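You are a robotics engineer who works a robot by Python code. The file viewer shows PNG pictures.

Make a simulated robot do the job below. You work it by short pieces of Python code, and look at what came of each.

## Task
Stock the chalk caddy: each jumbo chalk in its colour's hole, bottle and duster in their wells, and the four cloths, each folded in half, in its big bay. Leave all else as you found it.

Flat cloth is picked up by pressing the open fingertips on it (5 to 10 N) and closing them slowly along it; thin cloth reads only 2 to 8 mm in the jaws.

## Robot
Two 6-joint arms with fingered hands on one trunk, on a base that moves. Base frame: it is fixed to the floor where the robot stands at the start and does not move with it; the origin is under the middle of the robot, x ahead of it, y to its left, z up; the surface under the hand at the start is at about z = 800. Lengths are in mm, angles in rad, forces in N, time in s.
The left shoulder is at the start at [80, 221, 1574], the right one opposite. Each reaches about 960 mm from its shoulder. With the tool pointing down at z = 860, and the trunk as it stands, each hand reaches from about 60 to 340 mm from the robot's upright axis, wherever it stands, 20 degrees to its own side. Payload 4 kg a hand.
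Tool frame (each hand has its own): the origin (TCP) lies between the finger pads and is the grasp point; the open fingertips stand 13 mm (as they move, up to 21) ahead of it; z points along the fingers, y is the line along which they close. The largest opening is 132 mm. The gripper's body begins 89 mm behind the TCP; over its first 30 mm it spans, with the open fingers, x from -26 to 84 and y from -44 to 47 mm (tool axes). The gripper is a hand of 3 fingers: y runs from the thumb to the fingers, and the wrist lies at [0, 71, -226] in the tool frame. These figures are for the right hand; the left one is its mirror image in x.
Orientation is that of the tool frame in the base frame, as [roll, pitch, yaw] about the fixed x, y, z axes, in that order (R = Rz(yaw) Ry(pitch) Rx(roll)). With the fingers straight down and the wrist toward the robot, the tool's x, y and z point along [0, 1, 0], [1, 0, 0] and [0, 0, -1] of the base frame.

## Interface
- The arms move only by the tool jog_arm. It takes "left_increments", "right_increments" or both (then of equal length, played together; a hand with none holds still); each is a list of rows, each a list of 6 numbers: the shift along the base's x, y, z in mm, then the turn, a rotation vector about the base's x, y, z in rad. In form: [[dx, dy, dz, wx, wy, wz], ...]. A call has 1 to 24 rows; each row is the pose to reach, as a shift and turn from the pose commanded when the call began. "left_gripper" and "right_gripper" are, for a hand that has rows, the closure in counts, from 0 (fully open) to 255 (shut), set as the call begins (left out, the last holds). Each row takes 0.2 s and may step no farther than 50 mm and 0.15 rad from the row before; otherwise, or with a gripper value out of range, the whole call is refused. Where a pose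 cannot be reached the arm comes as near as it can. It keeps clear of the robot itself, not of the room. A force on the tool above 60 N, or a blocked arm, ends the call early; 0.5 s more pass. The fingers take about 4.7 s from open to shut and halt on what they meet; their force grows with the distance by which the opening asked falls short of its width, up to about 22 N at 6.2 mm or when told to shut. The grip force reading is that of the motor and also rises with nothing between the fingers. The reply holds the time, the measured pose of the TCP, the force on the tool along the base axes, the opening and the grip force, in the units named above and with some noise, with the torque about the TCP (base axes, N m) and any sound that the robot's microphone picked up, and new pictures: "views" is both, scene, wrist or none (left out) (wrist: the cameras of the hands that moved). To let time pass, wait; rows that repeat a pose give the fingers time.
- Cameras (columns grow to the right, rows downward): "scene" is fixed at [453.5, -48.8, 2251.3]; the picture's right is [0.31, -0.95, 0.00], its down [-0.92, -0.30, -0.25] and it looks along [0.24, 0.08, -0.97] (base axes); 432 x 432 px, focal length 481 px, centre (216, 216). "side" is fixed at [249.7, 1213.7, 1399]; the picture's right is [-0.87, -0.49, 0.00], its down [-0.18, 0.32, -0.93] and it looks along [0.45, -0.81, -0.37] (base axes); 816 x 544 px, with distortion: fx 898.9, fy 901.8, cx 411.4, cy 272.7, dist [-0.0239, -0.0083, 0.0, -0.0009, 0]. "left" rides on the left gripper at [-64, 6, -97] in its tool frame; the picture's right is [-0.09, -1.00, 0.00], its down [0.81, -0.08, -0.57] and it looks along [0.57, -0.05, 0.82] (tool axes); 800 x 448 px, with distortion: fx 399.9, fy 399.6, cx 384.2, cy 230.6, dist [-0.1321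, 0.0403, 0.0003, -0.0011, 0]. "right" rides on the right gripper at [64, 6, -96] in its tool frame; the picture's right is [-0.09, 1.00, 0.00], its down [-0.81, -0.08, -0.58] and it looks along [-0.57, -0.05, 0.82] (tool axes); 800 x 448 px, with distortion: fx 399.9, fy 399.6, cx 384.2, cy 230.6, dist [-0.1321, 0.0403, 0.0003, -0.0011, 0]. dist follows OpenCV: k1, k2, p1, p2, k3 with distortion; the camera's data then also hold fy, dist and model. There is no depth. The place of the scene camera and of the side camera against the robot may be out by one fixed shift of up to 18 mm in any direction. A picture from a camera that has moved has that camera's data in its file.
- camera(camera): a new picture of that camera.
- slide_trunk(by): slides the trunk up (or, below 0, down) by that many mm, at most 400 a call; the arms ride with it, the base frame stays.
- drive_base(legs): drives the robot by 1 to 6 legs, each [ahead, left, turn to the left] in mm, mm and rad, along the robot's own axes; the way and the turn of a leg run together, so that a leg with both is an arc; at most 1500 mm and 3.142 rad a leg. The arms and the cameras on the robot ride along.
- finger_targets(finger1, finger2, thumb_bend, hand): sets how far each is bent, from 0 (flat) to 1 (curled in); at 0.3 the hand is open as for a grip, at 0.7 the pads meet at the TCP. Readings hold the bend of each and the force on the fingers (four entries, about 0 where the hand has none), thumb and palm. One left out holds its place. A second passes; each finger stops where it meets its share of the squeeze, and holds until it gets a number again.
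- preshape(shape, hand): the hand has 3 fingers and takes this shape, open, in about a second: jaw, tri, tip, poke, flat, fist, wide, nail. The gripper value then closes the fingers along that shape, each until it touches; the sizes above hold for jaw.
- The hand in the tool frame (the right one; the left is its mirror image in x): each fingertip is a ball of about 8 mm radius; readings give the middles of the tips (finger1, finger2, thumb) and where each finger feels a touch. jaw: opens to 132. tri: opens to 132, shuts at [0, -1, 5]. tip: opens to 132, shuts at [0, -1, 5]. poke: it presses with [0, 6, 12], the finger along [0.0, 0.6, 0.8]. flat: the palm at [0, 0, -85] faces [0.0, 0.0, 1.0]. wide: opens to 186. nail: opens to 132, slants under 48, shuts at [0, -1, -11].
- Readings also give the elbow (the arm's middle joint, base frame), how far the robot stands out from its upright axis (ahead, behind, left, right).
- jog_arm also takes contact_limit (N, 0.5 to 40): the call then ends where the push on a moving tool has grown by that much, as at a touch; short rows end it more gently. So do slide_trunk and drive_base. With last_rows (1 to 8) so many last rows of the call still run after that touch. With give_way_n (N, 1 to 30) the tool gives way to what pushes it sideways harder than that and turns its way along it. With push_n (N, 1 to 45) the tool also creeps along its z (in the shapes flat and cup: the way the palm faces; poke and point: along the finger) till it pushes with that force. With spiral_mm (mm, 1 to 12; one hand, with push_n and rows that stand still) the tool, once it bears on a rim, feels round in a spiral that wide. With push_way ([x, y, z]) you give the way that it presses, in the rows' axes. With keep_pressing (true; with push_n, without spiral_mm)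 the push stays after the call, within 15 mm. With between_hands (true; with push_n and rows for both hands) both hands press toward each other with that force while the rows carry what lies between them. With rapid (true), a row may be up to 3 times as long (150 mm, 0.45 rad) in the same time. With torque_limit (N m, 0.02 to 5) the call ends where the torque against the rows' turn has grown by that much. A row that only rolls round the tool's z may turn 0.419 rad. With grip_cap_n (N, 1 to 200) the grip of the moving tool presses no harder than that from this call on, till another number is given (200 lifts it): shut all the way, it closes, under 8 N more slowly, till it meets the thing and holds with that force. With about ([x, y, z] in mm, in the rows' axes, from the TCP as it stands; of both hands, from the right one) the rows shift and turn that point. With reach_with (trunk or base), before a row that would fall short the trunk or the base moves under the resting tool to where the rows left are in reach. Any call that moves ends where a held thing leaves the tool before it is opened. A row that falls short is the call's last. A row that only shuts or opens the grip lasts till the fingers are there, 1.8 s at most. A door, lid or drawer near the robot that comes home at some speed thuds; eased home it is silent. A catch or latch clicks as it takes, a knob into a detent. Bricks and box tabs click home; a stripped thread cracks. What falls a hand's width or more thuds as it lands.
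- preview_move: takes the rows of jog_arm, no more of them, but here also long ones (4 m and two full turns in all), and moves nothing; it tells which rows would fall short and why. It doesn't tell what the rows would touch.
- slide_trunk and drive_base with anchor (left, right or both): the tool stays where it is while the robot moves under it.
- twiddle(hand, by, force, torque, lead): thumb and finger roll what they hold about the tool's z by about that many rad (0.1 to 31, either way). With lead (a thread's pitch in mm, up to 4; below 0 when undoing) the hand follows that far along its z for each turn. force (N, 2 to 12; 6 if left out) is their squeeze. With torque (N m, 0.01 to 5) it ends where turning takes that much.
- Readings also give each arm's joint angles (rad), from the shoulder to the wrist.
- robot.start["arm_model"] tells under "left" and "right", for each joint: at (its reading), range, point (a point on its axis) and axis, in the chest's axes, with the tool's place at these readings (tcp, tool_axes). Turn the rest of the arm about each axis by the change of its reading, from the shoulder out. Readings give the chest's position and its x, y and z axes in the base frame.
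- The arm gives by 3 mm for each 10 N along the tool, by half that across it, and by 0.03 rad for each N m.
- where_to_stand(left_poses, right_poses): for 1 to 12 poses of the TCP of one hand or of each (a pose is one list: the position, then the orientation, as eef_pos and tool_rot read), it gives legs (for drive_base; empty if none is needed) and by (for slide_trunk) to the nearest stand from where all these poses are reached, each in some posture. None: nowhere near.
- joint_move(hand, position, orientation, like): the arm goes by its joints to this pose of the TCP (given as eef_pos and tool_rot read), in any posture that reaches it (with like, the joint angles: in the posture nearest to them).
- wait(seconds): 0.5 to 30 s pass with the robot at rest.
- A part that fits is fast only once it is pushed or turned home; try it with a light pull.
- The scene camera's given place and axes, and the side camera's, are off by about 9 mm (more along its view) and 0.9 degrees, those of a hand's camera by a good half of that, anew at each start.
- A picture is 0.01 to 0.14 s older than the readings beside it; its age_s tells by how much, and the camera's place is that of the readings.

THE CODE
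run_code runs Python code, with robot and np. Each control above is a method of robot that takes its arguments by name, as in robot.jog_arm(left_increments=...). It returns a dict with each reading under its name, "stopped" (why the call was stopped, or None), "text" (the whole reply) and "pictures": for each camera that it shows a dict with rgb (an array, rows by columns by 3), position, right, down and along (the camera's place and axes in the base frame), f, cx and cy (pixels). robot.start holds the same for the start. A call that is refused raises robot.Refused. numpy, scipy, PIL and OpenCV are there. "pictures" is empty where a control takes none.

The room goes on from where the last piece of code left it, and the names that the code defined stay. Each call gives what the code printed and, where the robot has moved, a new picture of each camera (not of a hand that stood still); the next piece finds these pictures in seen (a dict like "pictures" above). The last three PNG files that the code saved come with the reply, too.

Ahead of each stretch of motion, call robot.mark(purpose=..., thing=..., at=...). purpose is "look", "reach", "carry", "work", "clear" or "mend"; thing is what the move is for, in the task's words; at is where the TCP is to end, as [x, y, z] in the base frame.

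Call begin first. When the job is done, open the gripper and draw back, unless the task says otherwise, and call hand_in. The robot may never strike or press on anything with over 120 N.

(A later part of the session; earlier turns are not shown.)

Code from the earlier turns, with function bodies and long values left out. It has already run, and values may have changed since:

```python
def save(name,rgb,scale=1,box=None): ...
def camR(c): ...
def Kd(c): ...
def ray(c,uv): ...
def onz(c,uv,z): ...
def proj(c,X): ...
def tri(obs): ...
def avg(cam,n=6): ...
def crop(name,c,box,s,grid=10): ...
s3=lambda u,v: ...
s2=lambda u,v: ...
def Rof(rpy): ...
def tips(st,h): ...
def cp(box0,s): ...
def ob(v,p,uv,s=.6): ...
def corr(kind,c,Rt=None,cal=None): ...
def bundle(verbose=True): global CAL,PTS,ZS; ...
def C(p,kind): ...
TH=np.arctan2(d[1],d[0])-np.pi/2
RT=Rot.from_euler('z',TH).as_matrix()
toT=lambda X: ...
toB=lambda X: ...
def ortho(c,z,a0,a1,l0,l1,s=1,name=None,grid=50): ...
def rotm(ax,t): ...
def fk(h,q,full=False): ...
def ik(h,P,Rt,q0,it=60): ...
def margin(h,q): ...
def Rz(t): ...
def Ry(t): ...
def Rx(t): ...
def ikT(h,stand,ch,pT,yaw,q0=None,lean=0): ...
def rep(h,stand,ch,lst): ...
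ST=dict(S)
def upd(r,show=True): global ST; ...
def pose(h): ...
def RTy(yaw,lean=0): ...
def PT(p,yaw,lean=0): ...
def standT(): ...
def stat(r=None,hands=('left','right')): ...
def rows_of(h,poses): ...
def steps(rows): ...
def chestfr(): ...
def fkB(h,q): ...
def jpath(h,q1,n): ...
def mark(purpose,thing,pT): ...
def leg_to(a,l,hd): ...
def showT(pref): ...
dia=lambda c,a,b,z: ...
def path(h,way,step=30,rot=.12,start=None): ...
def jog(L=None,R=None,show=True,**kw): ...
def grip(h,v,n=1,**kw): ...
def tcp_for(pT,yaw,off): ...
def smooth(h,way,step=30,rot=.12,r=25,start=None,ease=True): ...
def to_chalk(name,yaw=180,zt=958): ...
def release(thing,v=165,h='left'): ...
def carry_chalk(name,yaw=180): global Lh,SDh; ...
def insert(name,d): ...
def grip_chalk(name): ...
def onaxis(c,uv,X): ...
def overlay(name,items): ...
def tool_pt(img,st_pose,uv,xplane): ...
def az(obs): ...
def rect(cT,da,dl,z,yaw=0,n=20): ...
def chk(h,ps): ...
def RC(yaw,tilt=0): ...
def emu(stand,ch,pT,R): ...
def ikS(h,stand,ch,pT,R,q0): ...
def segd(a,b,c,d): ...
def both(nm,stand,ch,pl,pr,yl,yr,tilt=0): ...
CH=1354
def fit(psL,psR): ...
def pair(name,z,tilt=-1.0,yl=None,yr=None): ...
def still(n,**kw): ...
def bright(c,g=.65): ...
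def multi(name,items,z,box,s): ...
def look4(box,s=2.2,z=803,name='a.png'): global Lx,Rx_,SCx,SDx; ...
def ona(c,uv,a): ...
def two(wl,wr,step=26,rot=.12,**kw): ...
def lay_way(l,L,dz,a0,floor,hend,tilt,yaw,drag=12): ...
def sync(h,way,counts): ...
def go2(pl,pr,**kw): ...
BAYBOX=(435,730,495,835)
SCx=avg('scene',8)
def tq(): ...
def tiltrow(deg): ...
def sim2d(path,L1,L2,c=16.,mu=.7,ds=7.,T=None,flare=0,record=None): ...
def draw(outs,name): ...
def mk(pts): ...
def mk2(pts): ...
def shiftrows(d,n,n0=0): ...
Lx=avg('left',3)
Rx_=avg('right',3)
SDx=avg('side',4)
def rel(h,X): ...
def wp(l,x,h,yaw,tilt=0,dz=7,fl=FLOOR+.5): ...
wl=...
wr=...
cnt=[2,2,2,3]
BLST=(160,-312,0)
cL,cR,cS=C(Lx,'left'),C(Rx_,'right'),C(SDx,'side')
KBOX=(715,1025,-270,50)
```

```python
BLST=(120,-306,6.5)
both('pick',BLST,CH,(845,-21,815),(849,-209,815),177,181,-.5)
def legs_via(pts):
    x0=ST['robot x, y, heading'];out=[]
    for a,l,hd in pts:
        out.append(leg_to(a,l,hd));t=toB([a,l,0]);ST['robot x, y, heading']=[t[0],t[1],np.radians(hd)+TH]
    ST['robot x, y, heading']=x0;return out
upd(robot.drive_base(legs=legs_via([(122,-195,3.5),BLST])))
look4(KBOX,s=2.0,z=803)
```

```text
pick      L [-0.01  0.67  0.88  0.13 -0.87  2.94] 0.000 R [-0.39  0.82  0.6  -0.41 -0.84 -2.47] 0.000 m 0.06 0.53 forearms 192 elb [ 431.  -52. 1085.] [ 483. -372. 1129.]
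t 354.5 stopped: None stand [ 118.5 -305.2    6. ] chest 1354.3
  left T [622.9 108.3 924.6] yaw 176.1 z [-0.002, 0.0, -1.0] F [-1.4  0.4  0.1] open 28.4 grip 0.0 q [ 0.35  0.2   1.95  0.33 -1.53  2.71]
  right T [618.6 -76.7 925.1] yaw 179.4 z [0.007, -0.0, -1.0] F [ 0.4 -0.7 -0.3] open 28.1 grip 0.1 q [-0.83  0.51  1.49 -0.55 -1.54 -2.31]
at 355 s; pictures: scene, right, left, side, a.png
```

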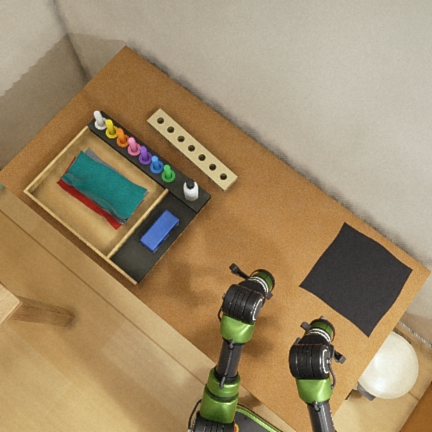

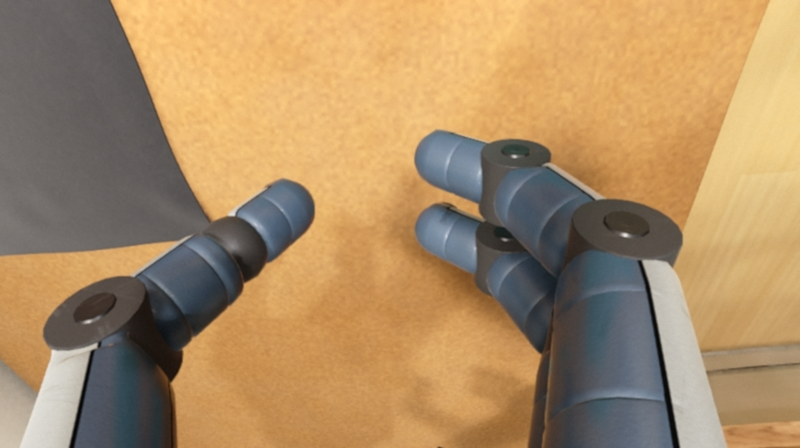

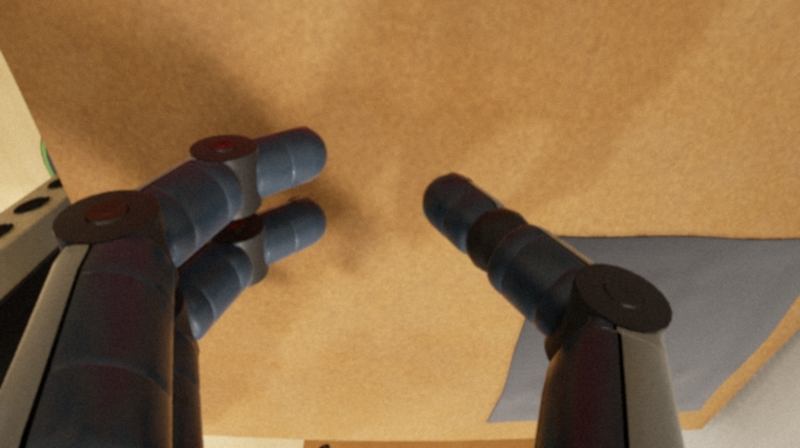

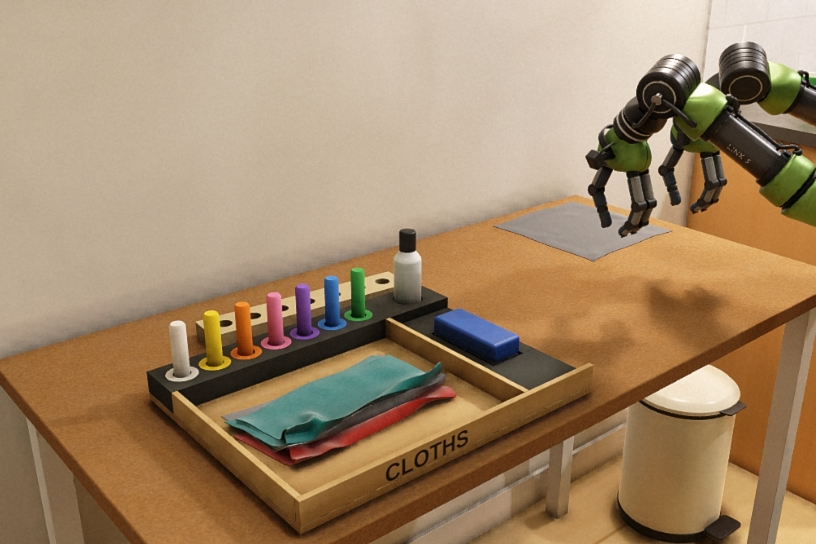

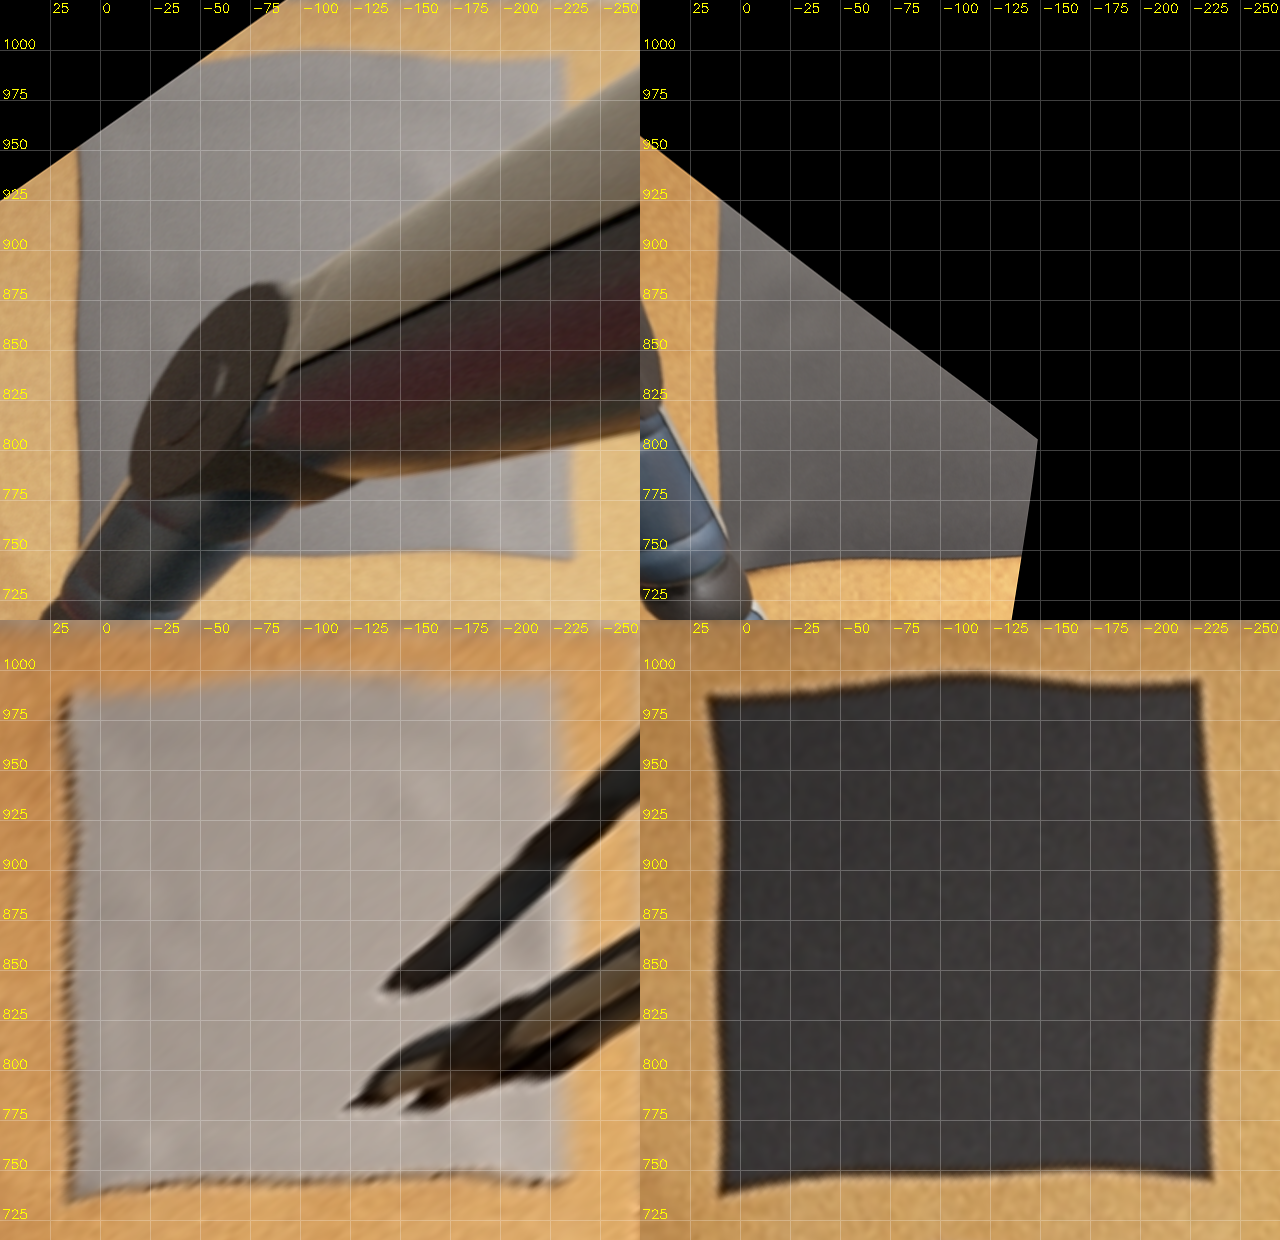

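```python
mark('reach','black cloth',[852,-207,815])
Rl=RC(177,-.5);Rr=RC(180.5,-.5)
pl=toB([847,-21,821]);pr=toB([852,-207,821])
r=two([(toB([835,-14,872]),RC(176,-.5),45),(pl,Rl)],[(toB([838,-200,872]),RC(180,-.5),45),(pr,Rr)],step=32,left_gripper=232,right_gripper=232)
assert not r['stopped']
for h in('left','right'):
    r=upd(robot.finger_targets(thumb_bend=.5,hand=h),False);print(ST[h+'_fingertips'],ST[h+'_bend'])
tq();look4(KBOX,s=2.0,z=803)
```

```text
t 357.2 stopped: None stand [ 118.5 -305.2    6. ] chest 1354.3
  left T [847.2 -22.2 821.4] yaw 177.0 z [-0.006, 0.002, -1.0] F [-0.6  0.8  0.7] open 10.7 grip 0.0 q [-0.02  0.66  0.93  0.12 -0.9   2.96]
  right T [ 852.  -207.6  820.7] yaw -179.5 z [-0.006, -0.0, -1.0] F [-0.   0.1  0.1] open 11.6 grip 0.1 q [-0.39  0.82  0.63 -0.41 -0.86 -2.48]
[[-12.1, 14.5, 5.7], [12.2, 13.6, 5.7], [-0.4, -42.4, 3.8]] [0.66, 0.67, 0.5]
[[11.6, 13.3, 5.2], [-12.7, 13.7, 4.9], [0.1, -41.7, 3.3]] [0.67, 0.66, 0.5]
   left F [-0.4  0.8  0.9] M [-0.14 -0.02  0.  ] centre of press (a,l) mm [  24. -157.]
   right F [0.2 0.3 0. ] M [-0.03  0.05  0.01] centre of press (a,l) mm [-105.  -61.]
at 360 s; pictures: scene, right, left, side, a.png
```

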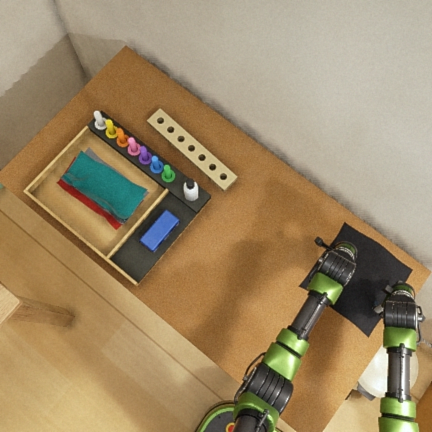

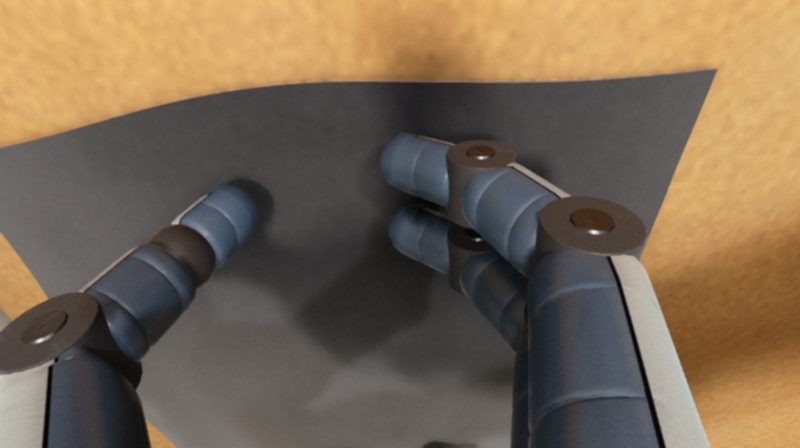

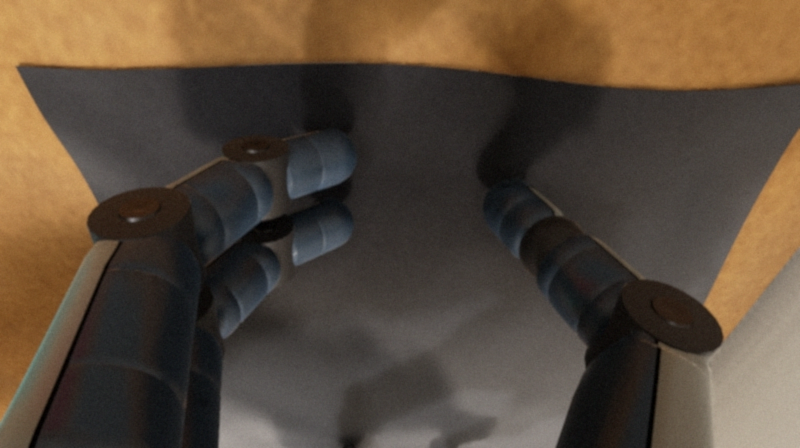

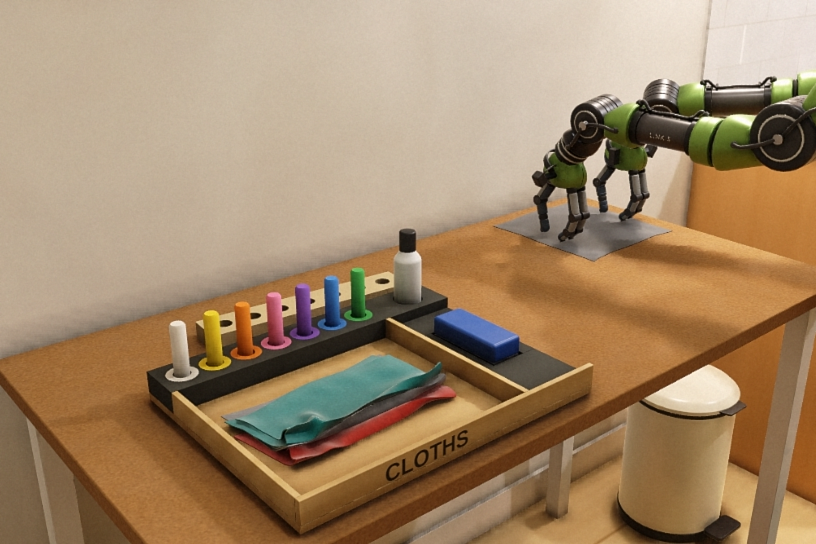

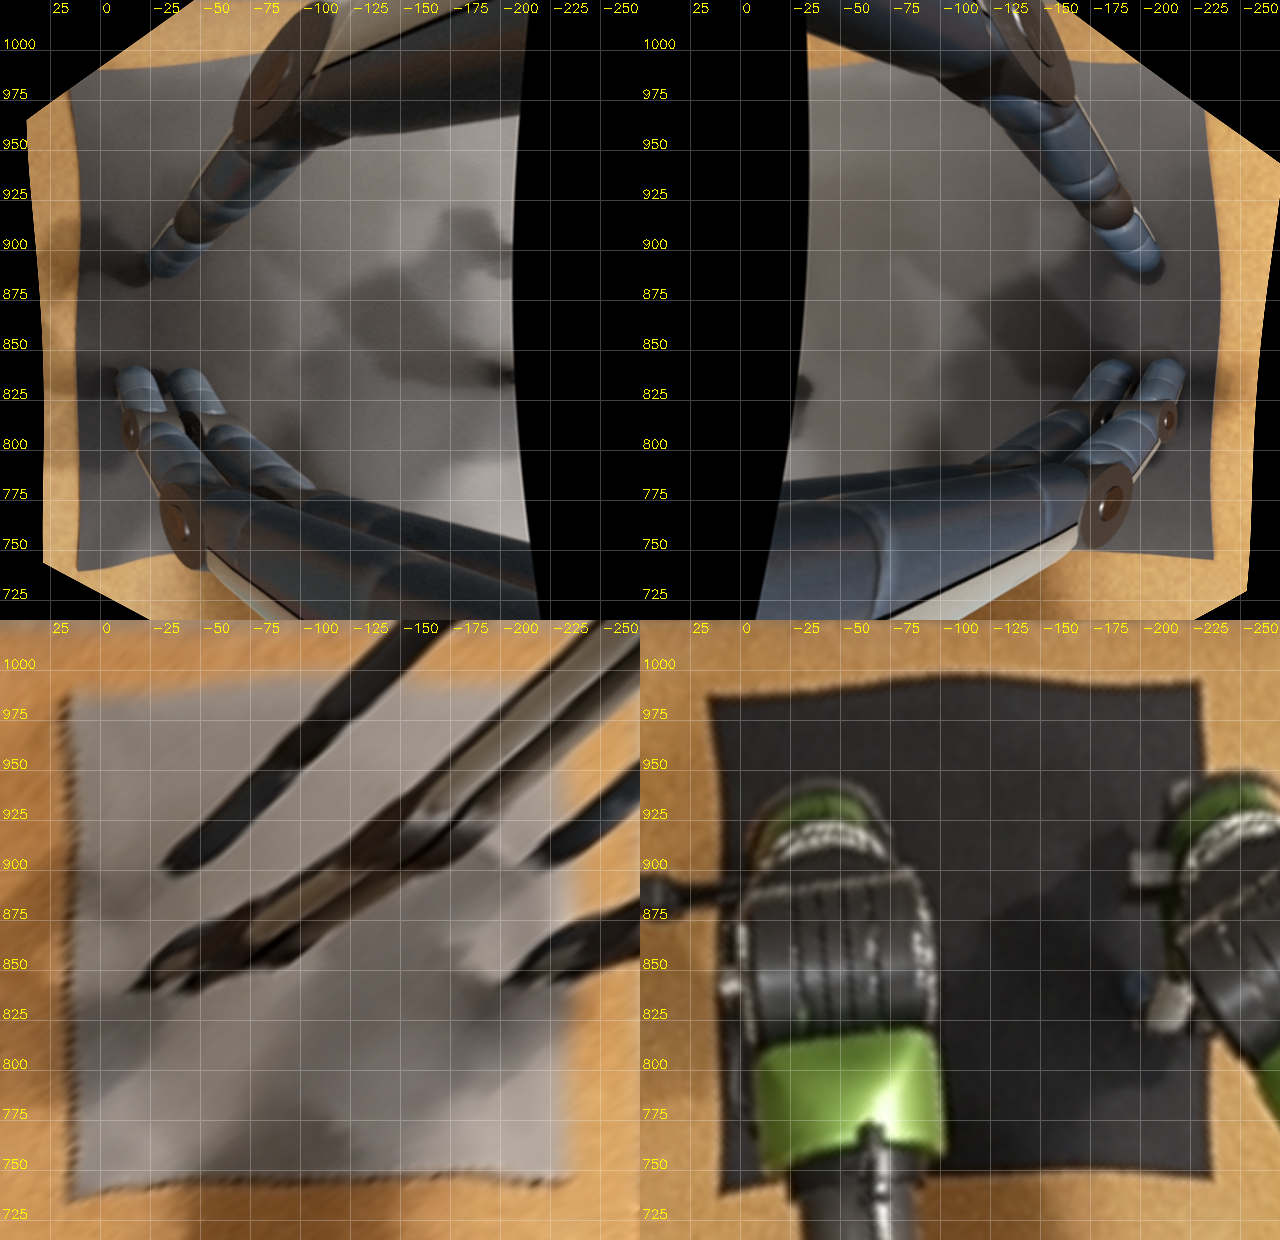

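```python
mark('work','black cloth',[852,-207,815])
tr=tiltrow(-.2)[3:]
rows=[[0,0,-1.5]+tr,[0,0,-2.5]+tr]+[[0,0,-2.5]+tr]*4
r=upd(robot.jog_arm(left_increments=rows,right_increments=rows,push_n=4.5));tq()
print(ST['left_fingertips'],ST['left_finger forces'],ST['right_fingertips'],ST['right_finger forces'])
assert not r['stopped'] and 3<ST['left_force'][2]<7.5 and 3<ST['right_force'][2]<7.5
for h in('right','left'):
    r=upd(robot.finger_targets(thumb_bend=.69,hand=h),False);stat(r,[h]);print(ST[h+'_fingertips'],ST[h+'_finger forces'],ST[h+'_bend'])
tq();look4(KBOX,s=2.0,z=803)
```

```text
t 361.1 stopped: None stand [ 118.4 -305.2    6. ] chest 1354.4
  left T [846.5 -22.5 815. ] yaw 177.0 z [-0.005, 0.002, -1.0] F [-1.3 -0.1  4.9] open 41.8 grip 0.1 q [-0.02  0.67  0.9   0.12 -0.88  2.95]
  right T [ 852.2 -207.6  815.1] yaw -179.5 z [-0.011, 0.005, -1.0] F [-1.1 -0.7  4.2] open 41.8 grip 0.0 q [-0.39  0.84  0.57 -0.41 -0.83 -2.46]
   left F [-1.3 -0.1  4.9] M [-0.03  0.01  0.03] centre of press (a,l) mm [-2. -5.]
   right F [-1.1 -0.7  4.2] M [0.01 0.17 0.03] centre of press (a,l) mm [-39.   3.]
[[-12.7, 13.3, 5.0], [11.3, 13.1, 5.0], [0.2, -43.3, 3.7]] [0.0, 0.0, 0.0, 0.0, 0.1, 0.0] [[11.6, 13.3, 5.2], [-12.7, 13.7, 4.9], [0.1, -41.7, 3.3]] [0.0, 0.1, 0.0, 0.0, 0.0, 0.1]
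t 362.2 stopped: None stand [ 118.6 -305.2    6. ] chest 1354.4
  right T [ 855.6 -207.2  816.8] yaw -179.5 z [0.0, 0.003, -1.0] F [ 3.6 -0.4  6. ] open 17.4 grip 0.1 q [-0.39  0.85  0.57 -0.42 -0.82 -2.45]
[[11.6, 13.3, 5.2], [-11.6, 14.1, 6.0], [0.0, -15.7, 6.2]] [0.1, 0.0, 0.0, 0.1, 0.0, 0.0] [0.66, 0.66, 0.67]
t 363.6 stopped: None stand [ 118.4 -305.2    6.2] chest 1354.4
  left T [846.4 -22.3 815.2] yaw 177.0 z [-0.013, 0.004, -1.0] F [-1.9 -0.6  5.1] open 7.0 grip 0.0 q [-0.02  0.67  0.89  0.11 -0.88  2.96]
[[-12.7, 15.7, 4.4], [11.7, 14.1, 4.9], [0.3, -3.8, 1.1]] [0.1, 0.0, 0.0, 0.1, 0.1, 0.0] [0.65, 0.66, 0.74]
   left F [-1.9 -0.6  5.1] M [ 0.07 -0.06  0.06] centre of press (a,l) mm [11. 15.]
   right F [ 3.5 -0.1  5.3] M [ 0.1  -0.13  0.02] centre of press (a,l) mm [25. 20.]
at 364 s; pictures: scene, right, left, side, a.png
```

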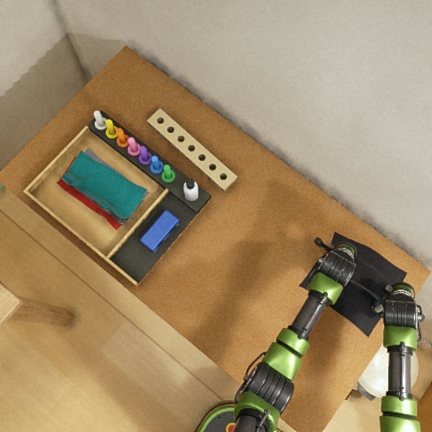

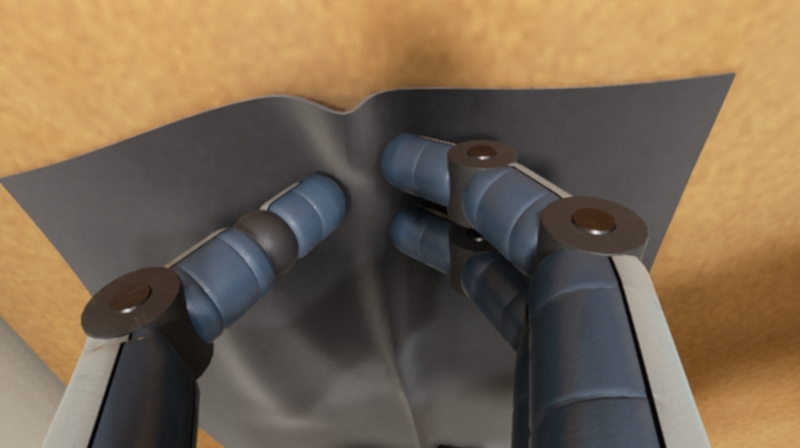

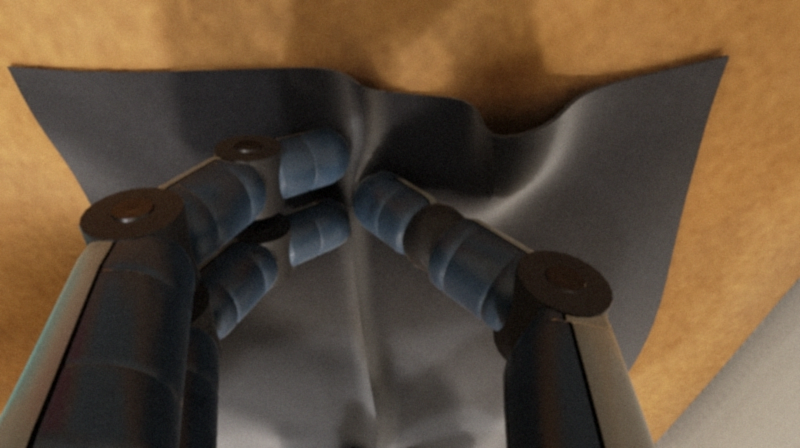

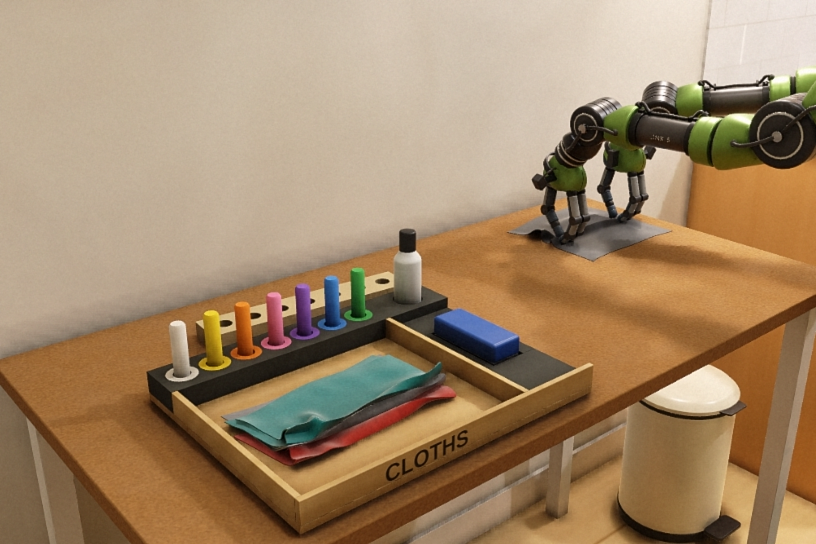

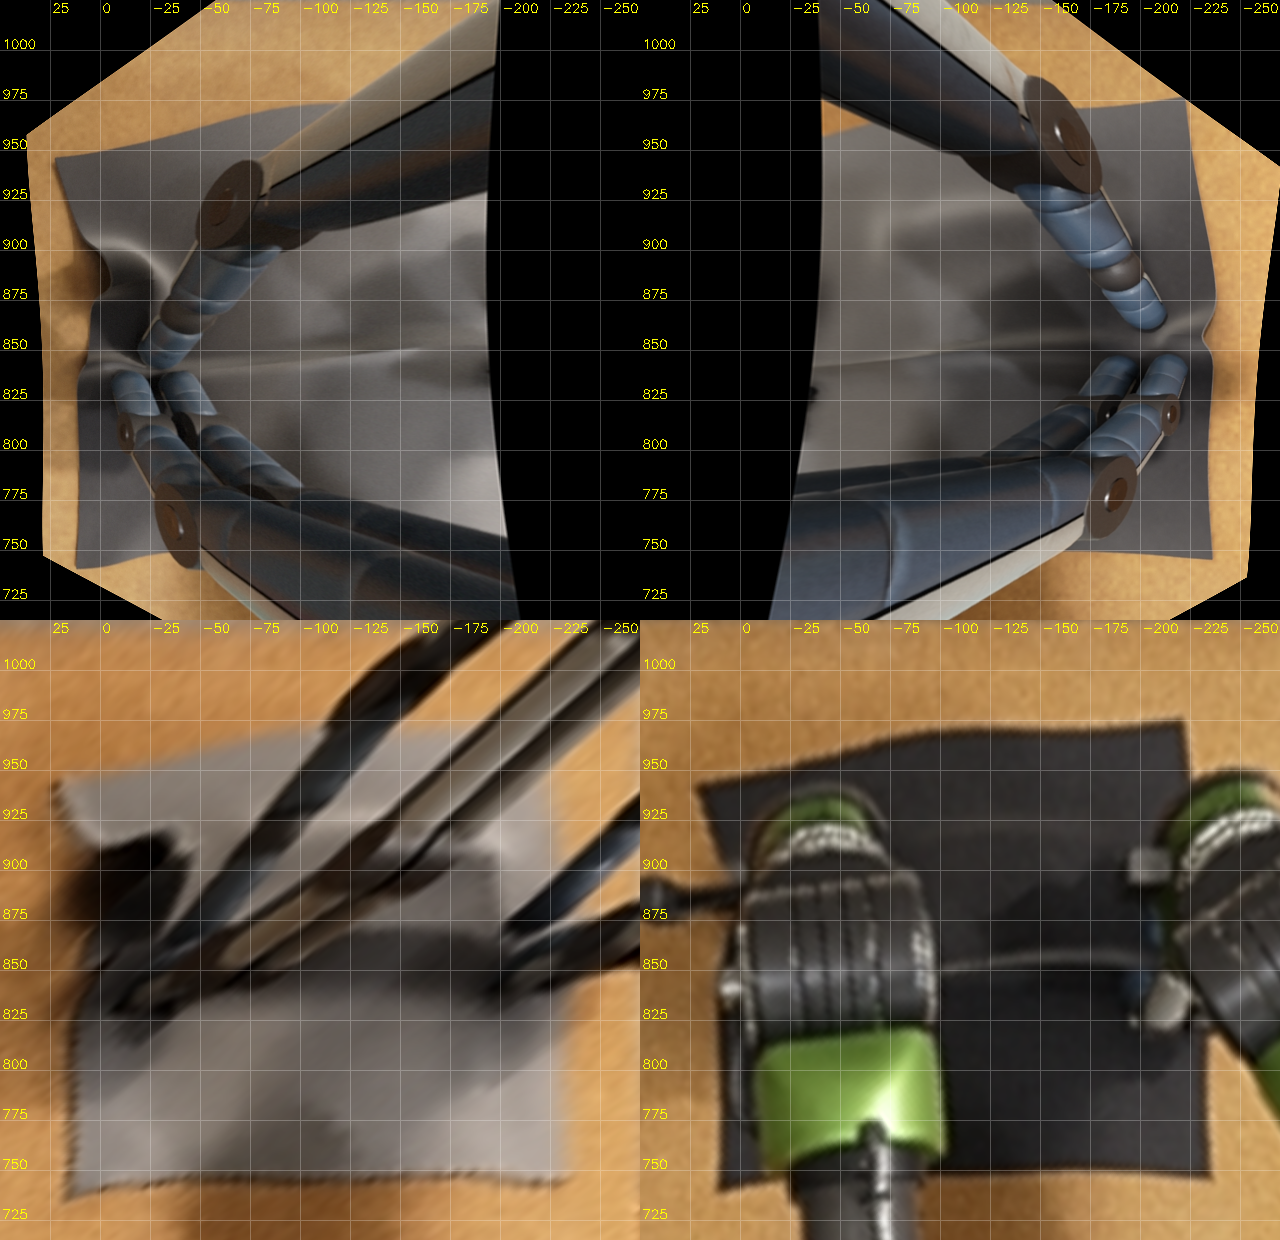

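```python
crop('a.png',bright(Lx,.5),(260,40,620,330),3.2,20);crop('b.png',bright(Rx_,.6),(240,60,500,330),3.2,20);crop('c.png',bright(SDx,.7),(495,185,685,270),6,20)
```

```text
at 364 s; pictures: a.png, b.png, c.png
```

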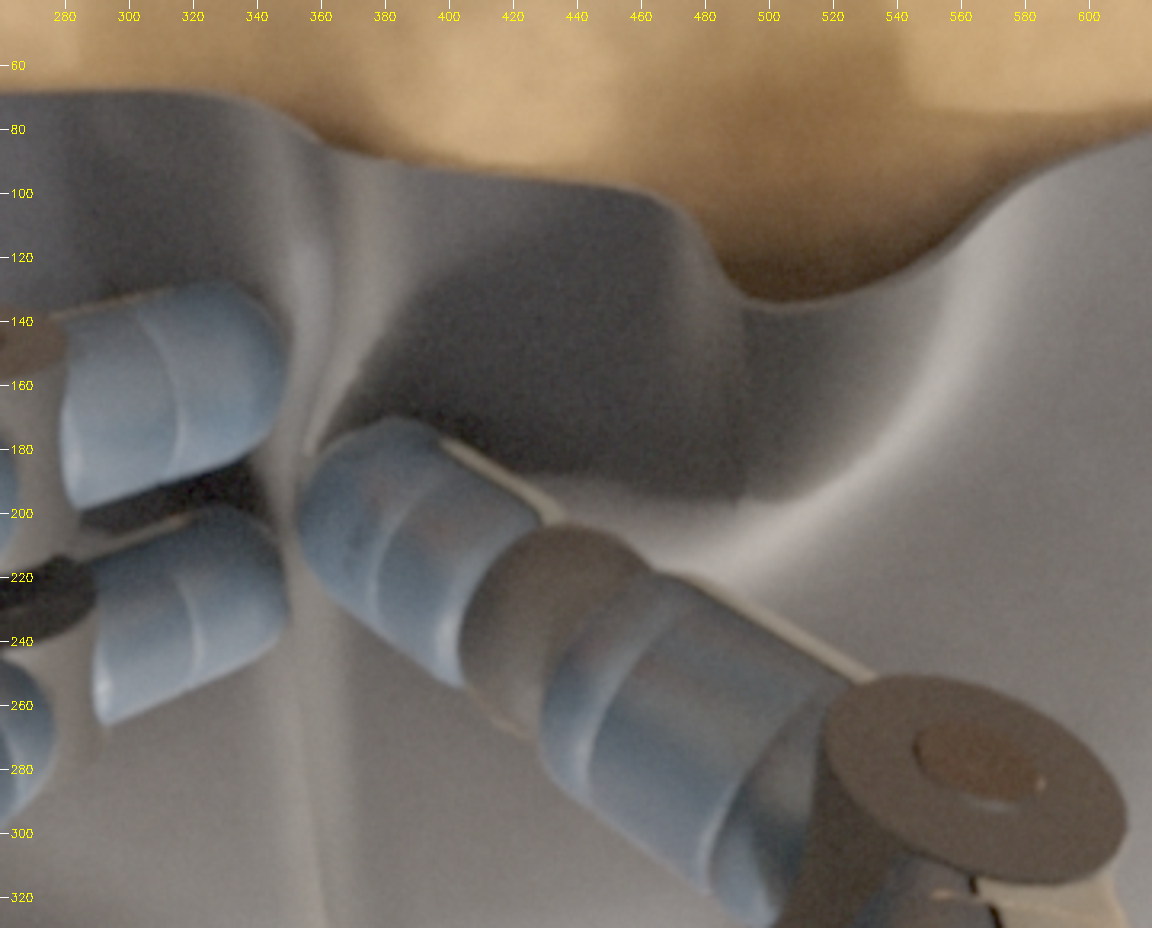

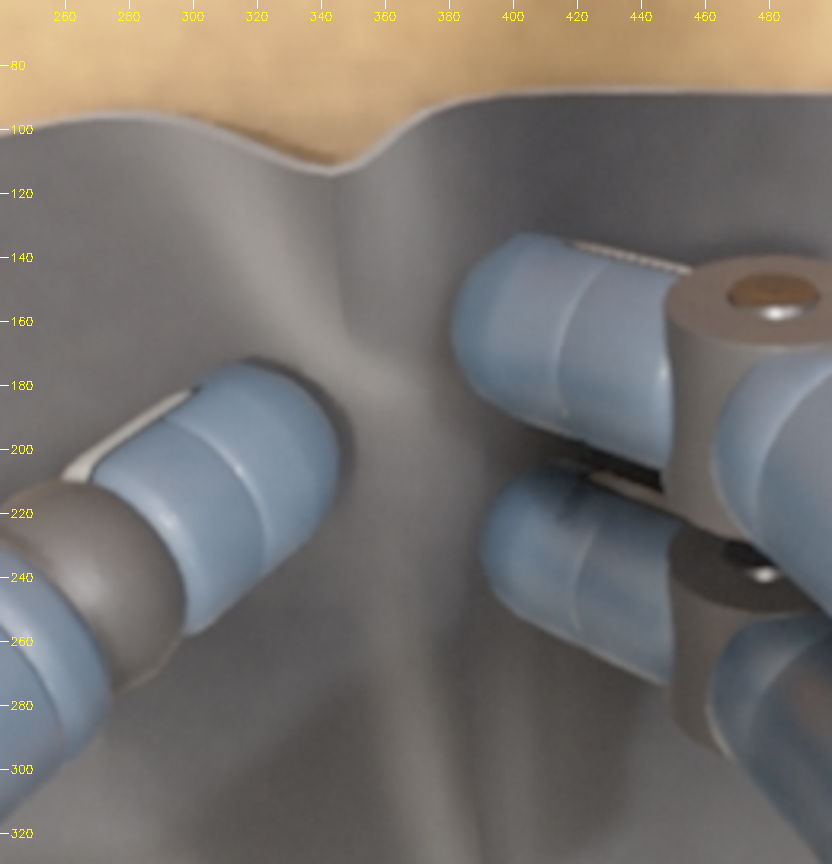

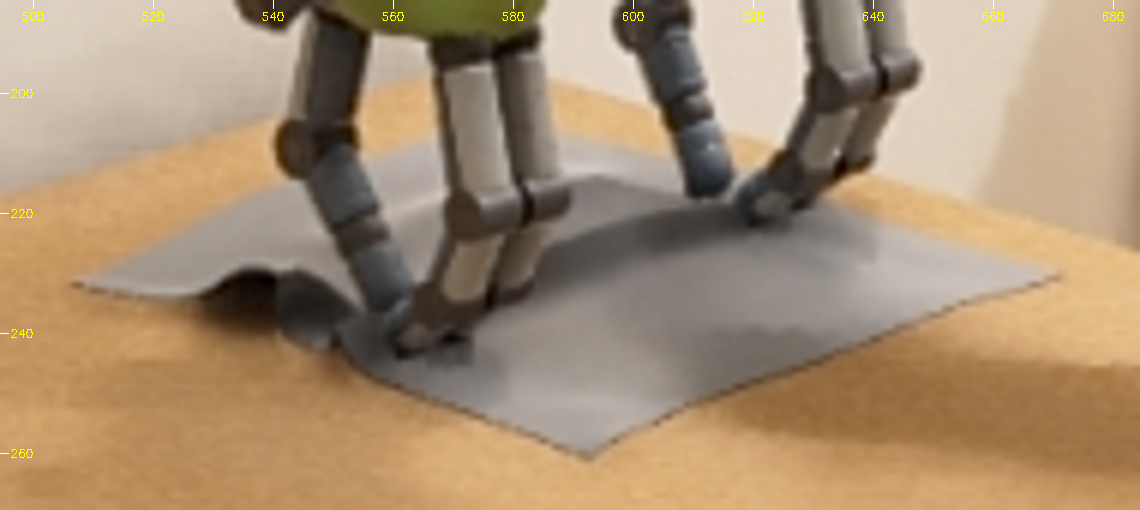

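```python
r=still(6,push_n=5,left_gripper=255,right_gripper=255);tq()
look4(KBOX,s=2.0,z=803)
crop('b.png',bright(Lx,.5),(260,40,620,330),3.0,20);crop('c.png',bright(Rx_,.6),(240,60,500,330),3.0,20)
```

```text
t 366.5 stopped: None stand [ 118.5 -305.2    6. ] chest 1354.4
  left T [847.  -22.2 813.2] yaw 177.0 z [-0.013, 0.004, -1.0] F [-3.3  0.2  5.6] open 4.6 grip 21.8 q [-0.02  0.68  0.88  0.12 -0.87  2.95]
  right T [ 853.3 -207.4  814.9] yaw -179.5 z [-0.009, 0.002, -1.0] F [ 2.2 -0.7  4.4] open 0.0 grip 22.1 q [-0.39  0.85  0.55 -0.42 -0.82 -2.45]
   left [[-11.9, 8.7, 2.7], [12.1, 8.1, 3.0], [0.2, -2.2, 1.6]] [0.1, 0.0, 0.0, 0.0, 0.0, 0.0]
   right [[11.1, 2.9, 5.0], [-12.5, -4.2, 1.8], [0.1, -10.4, 3.1]] [0.0, 0.0, 0.1, 0.0, 0.1, 0.1]
   left F [-3.3  0.2  5.6] M [-0.07 -0.07  0.01] centre of press (a,l) mm [ 12. -12.]
   right F [ 2.2 -0.7  4.4] M [-0.08  0.09 -0.01] centre of press (a,l) mm [-20. -17.]
at 367 s; pictures: scene, right, side, a.png, b.png, c.png
```

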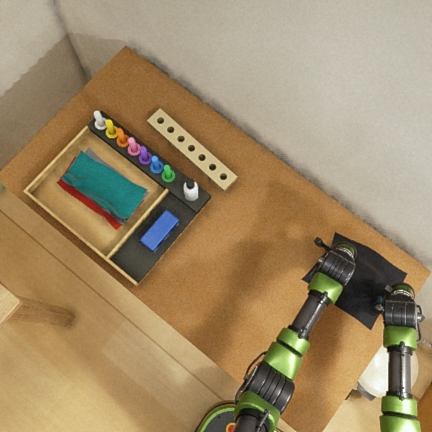

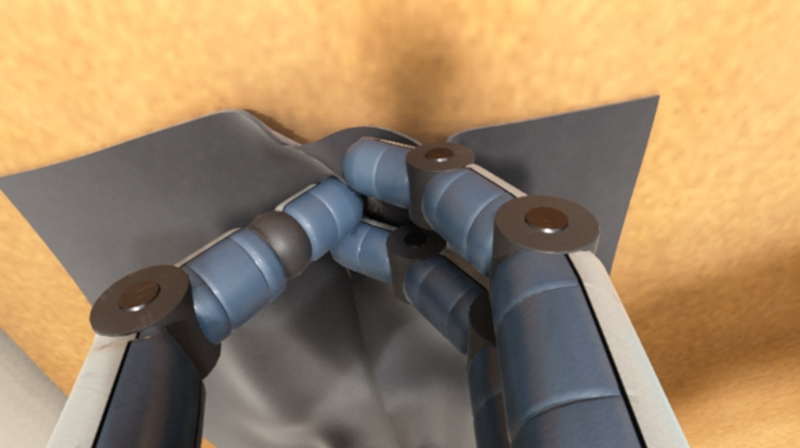

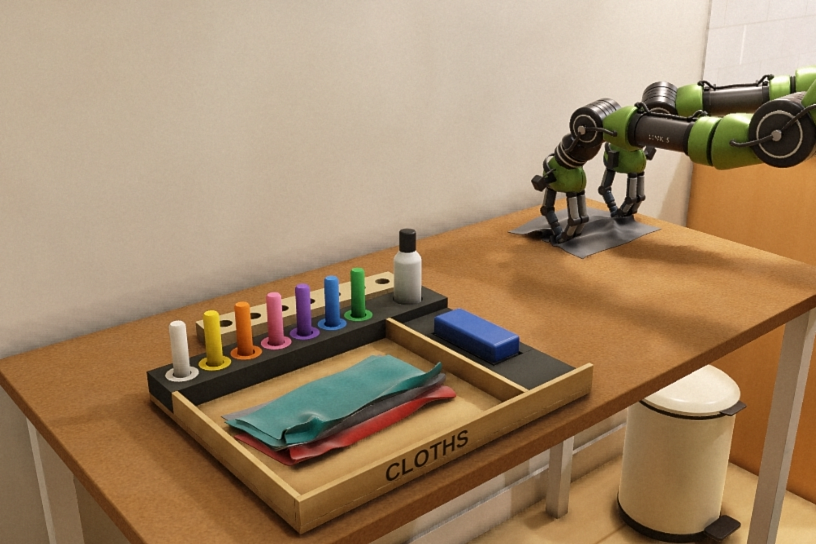

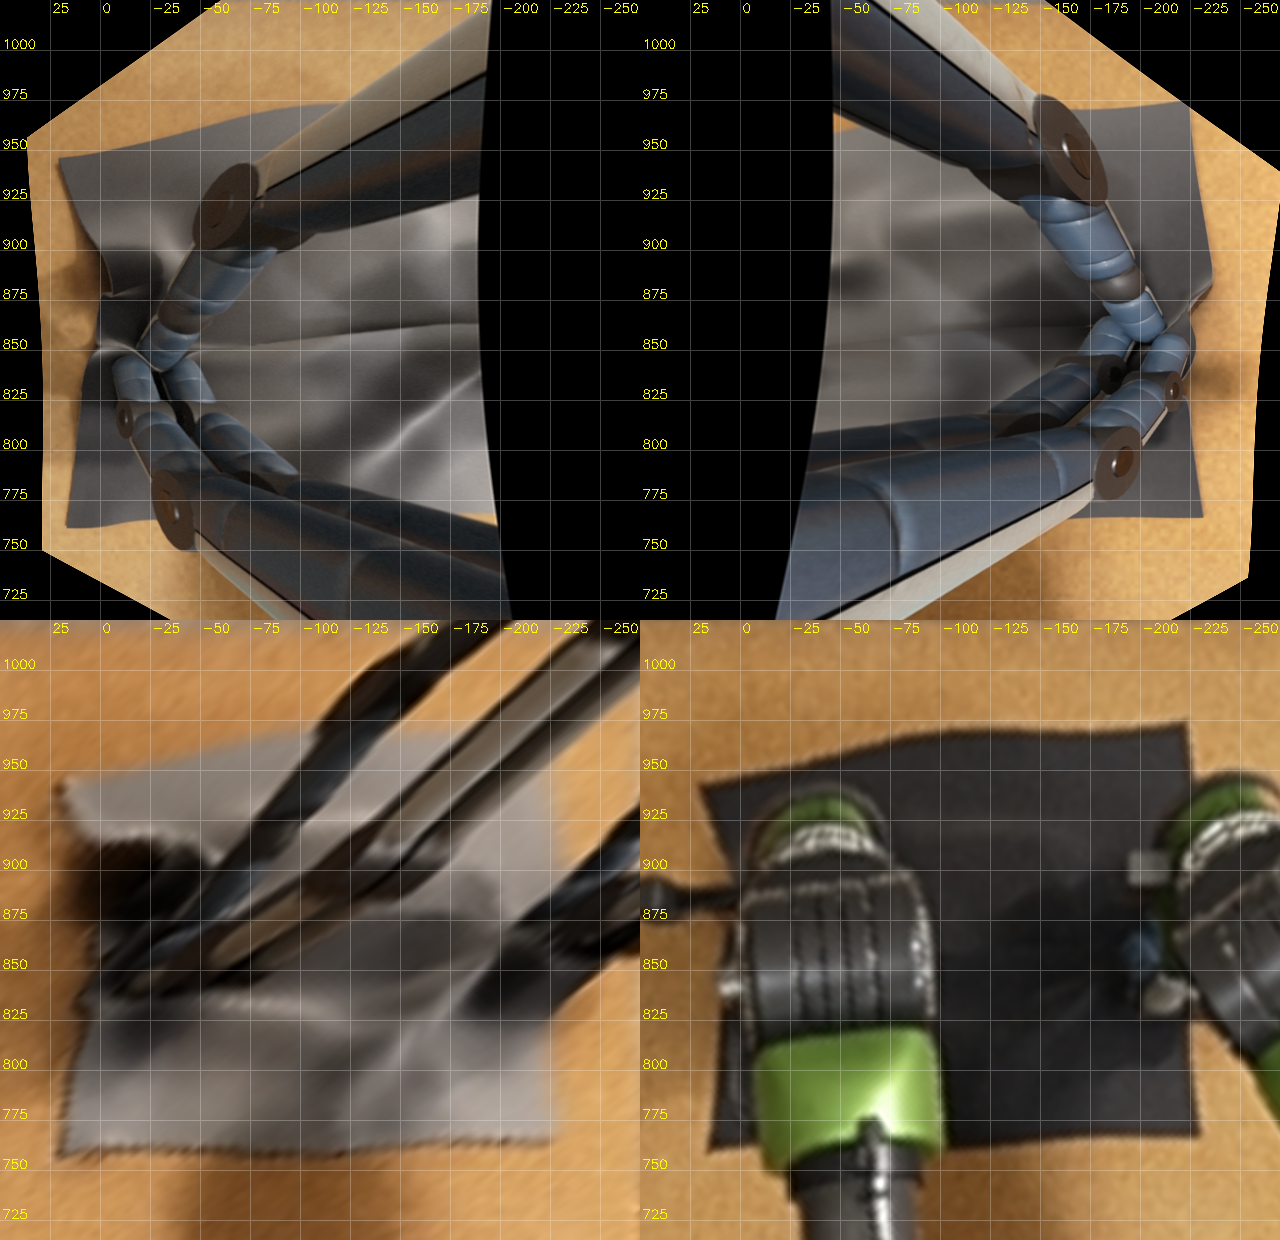

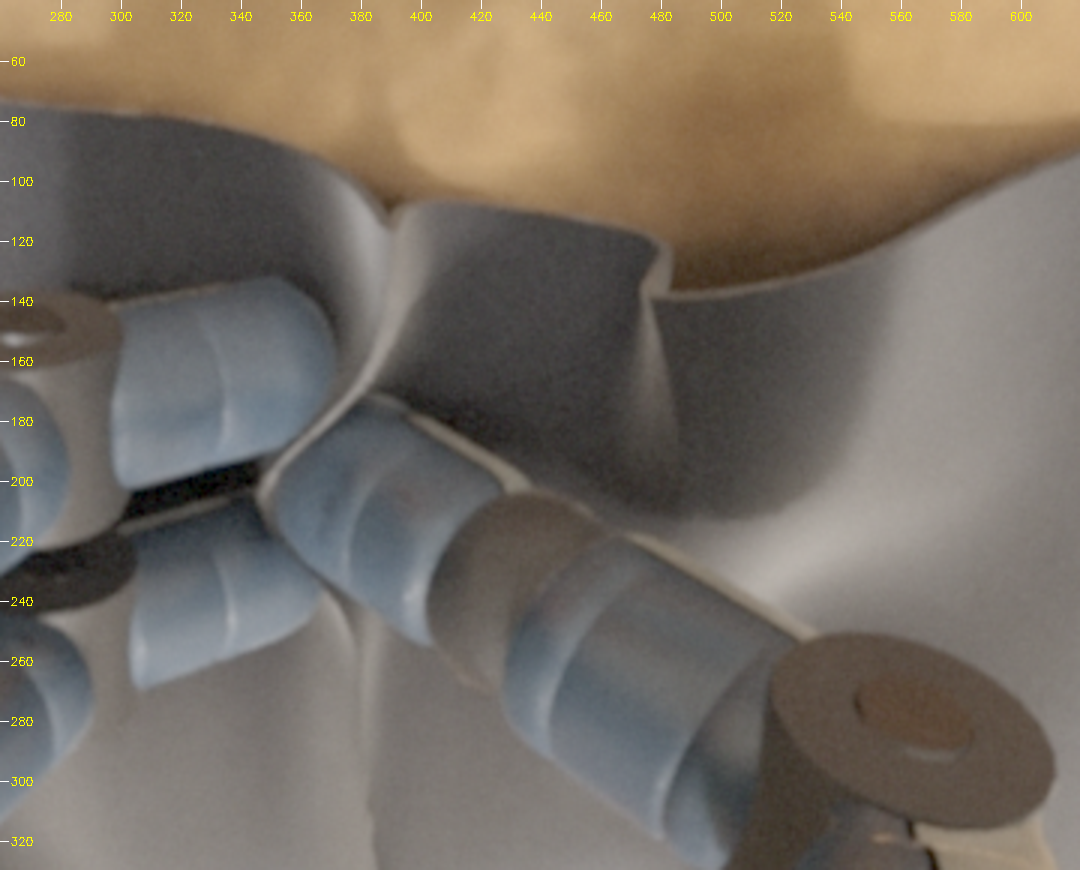

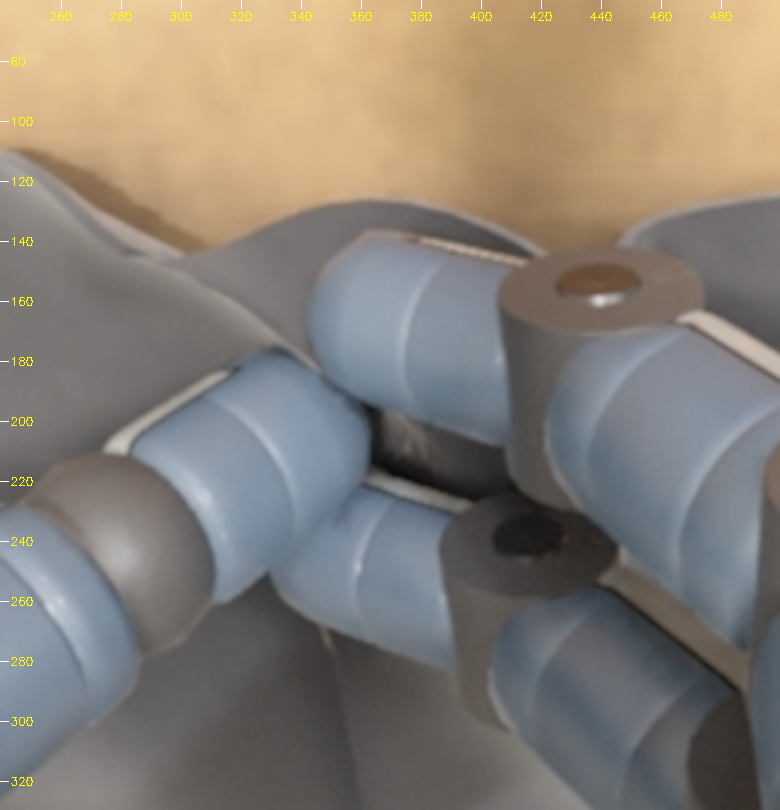

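```python
mark('mend','black cloth',[790,-24,816])
def trow(d,deg): return list(RT@np.array(d,float))+tiltrow(deg)[3:]
Lr=[trow([-26*s,-1.5*s,.4*s],9*s) for s in(.2,.45,.7,.9,1)];Rr_=[trow([-22*s,1.5*s,0],0) for s in(.2,.45,.7,.9,1)]
pv=robot.preview_move(left_increments=Lr,right_increments=Rr_)['text'];assert pv.startswith('every'),pv
r=upd(robot.jog_arm(left_increments=Lr,right_increments=Rr_,push_n=3.5));tq()
assert not r['stopped']
h='left';r=upd(robot.finger_targets(finger1=.66,finger2=.66,thumb_bend=.5,hand=h),False);stat(r,[h]);print(ST[h+'_fingertips'],ST[h+'_finger forces'],ST[h+'_bend'])
KBOX=(690,1000,-270,50);look4(KBOX,s=2.0,z=803)
```

```text
t 368.1 stopped: None stand [ 118.5 -305.2    6. ] chest 1354.4
  left T [823.1 -23.8 814. ] yaw 176.9 z [0.15, 0.004, -0.989] F [3.2 0.4 5.2] open 4.3 grip 21.8 q [-0.01  0.46  1.2   0.14 -0.82  2.93]
  right T [ 831.9 -207.   814.9] yaw -179.5 z [-0.007, 0.002, -1.0] F [ 3.5 -0.   3.1] open 0.0 grip 21.7 q [-0.41  0.74  0.77 -0.4  -0.92 -2.48]
   left F [3.2 0.4 5.2] M [ 0.01 -0.02  0.01] centre of press (a,l) mm [4. 1.]
   right F [ 3.5 -0.   3.1] M [0.01 0.03 0.02] centre of press (a,l) mm [-8.  4.]
t 369.4 stopped: None stand [ 118.5 -305.2    6. ] chest 1354.4
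  left T [823.  -23.8 814. ] yaw 176.9 z [0.15, 0.004, -0.989] F [3.1 0.4 5.7] open 38.0 grip 0.1 q [-0.01  0.46  1.2   0.14 -0.82  2.93]
[[-11.5, 10.4, 2.6], [12.2, 9.3, 3.0], [0.0, -41.7, 3.4]] [0.0, 0.0, 0.1, 0.1, 0.1, 0.0] [0.7, 0.7, 0.5]
at 369 s; pictures: scene, right, left, side, a.png
```

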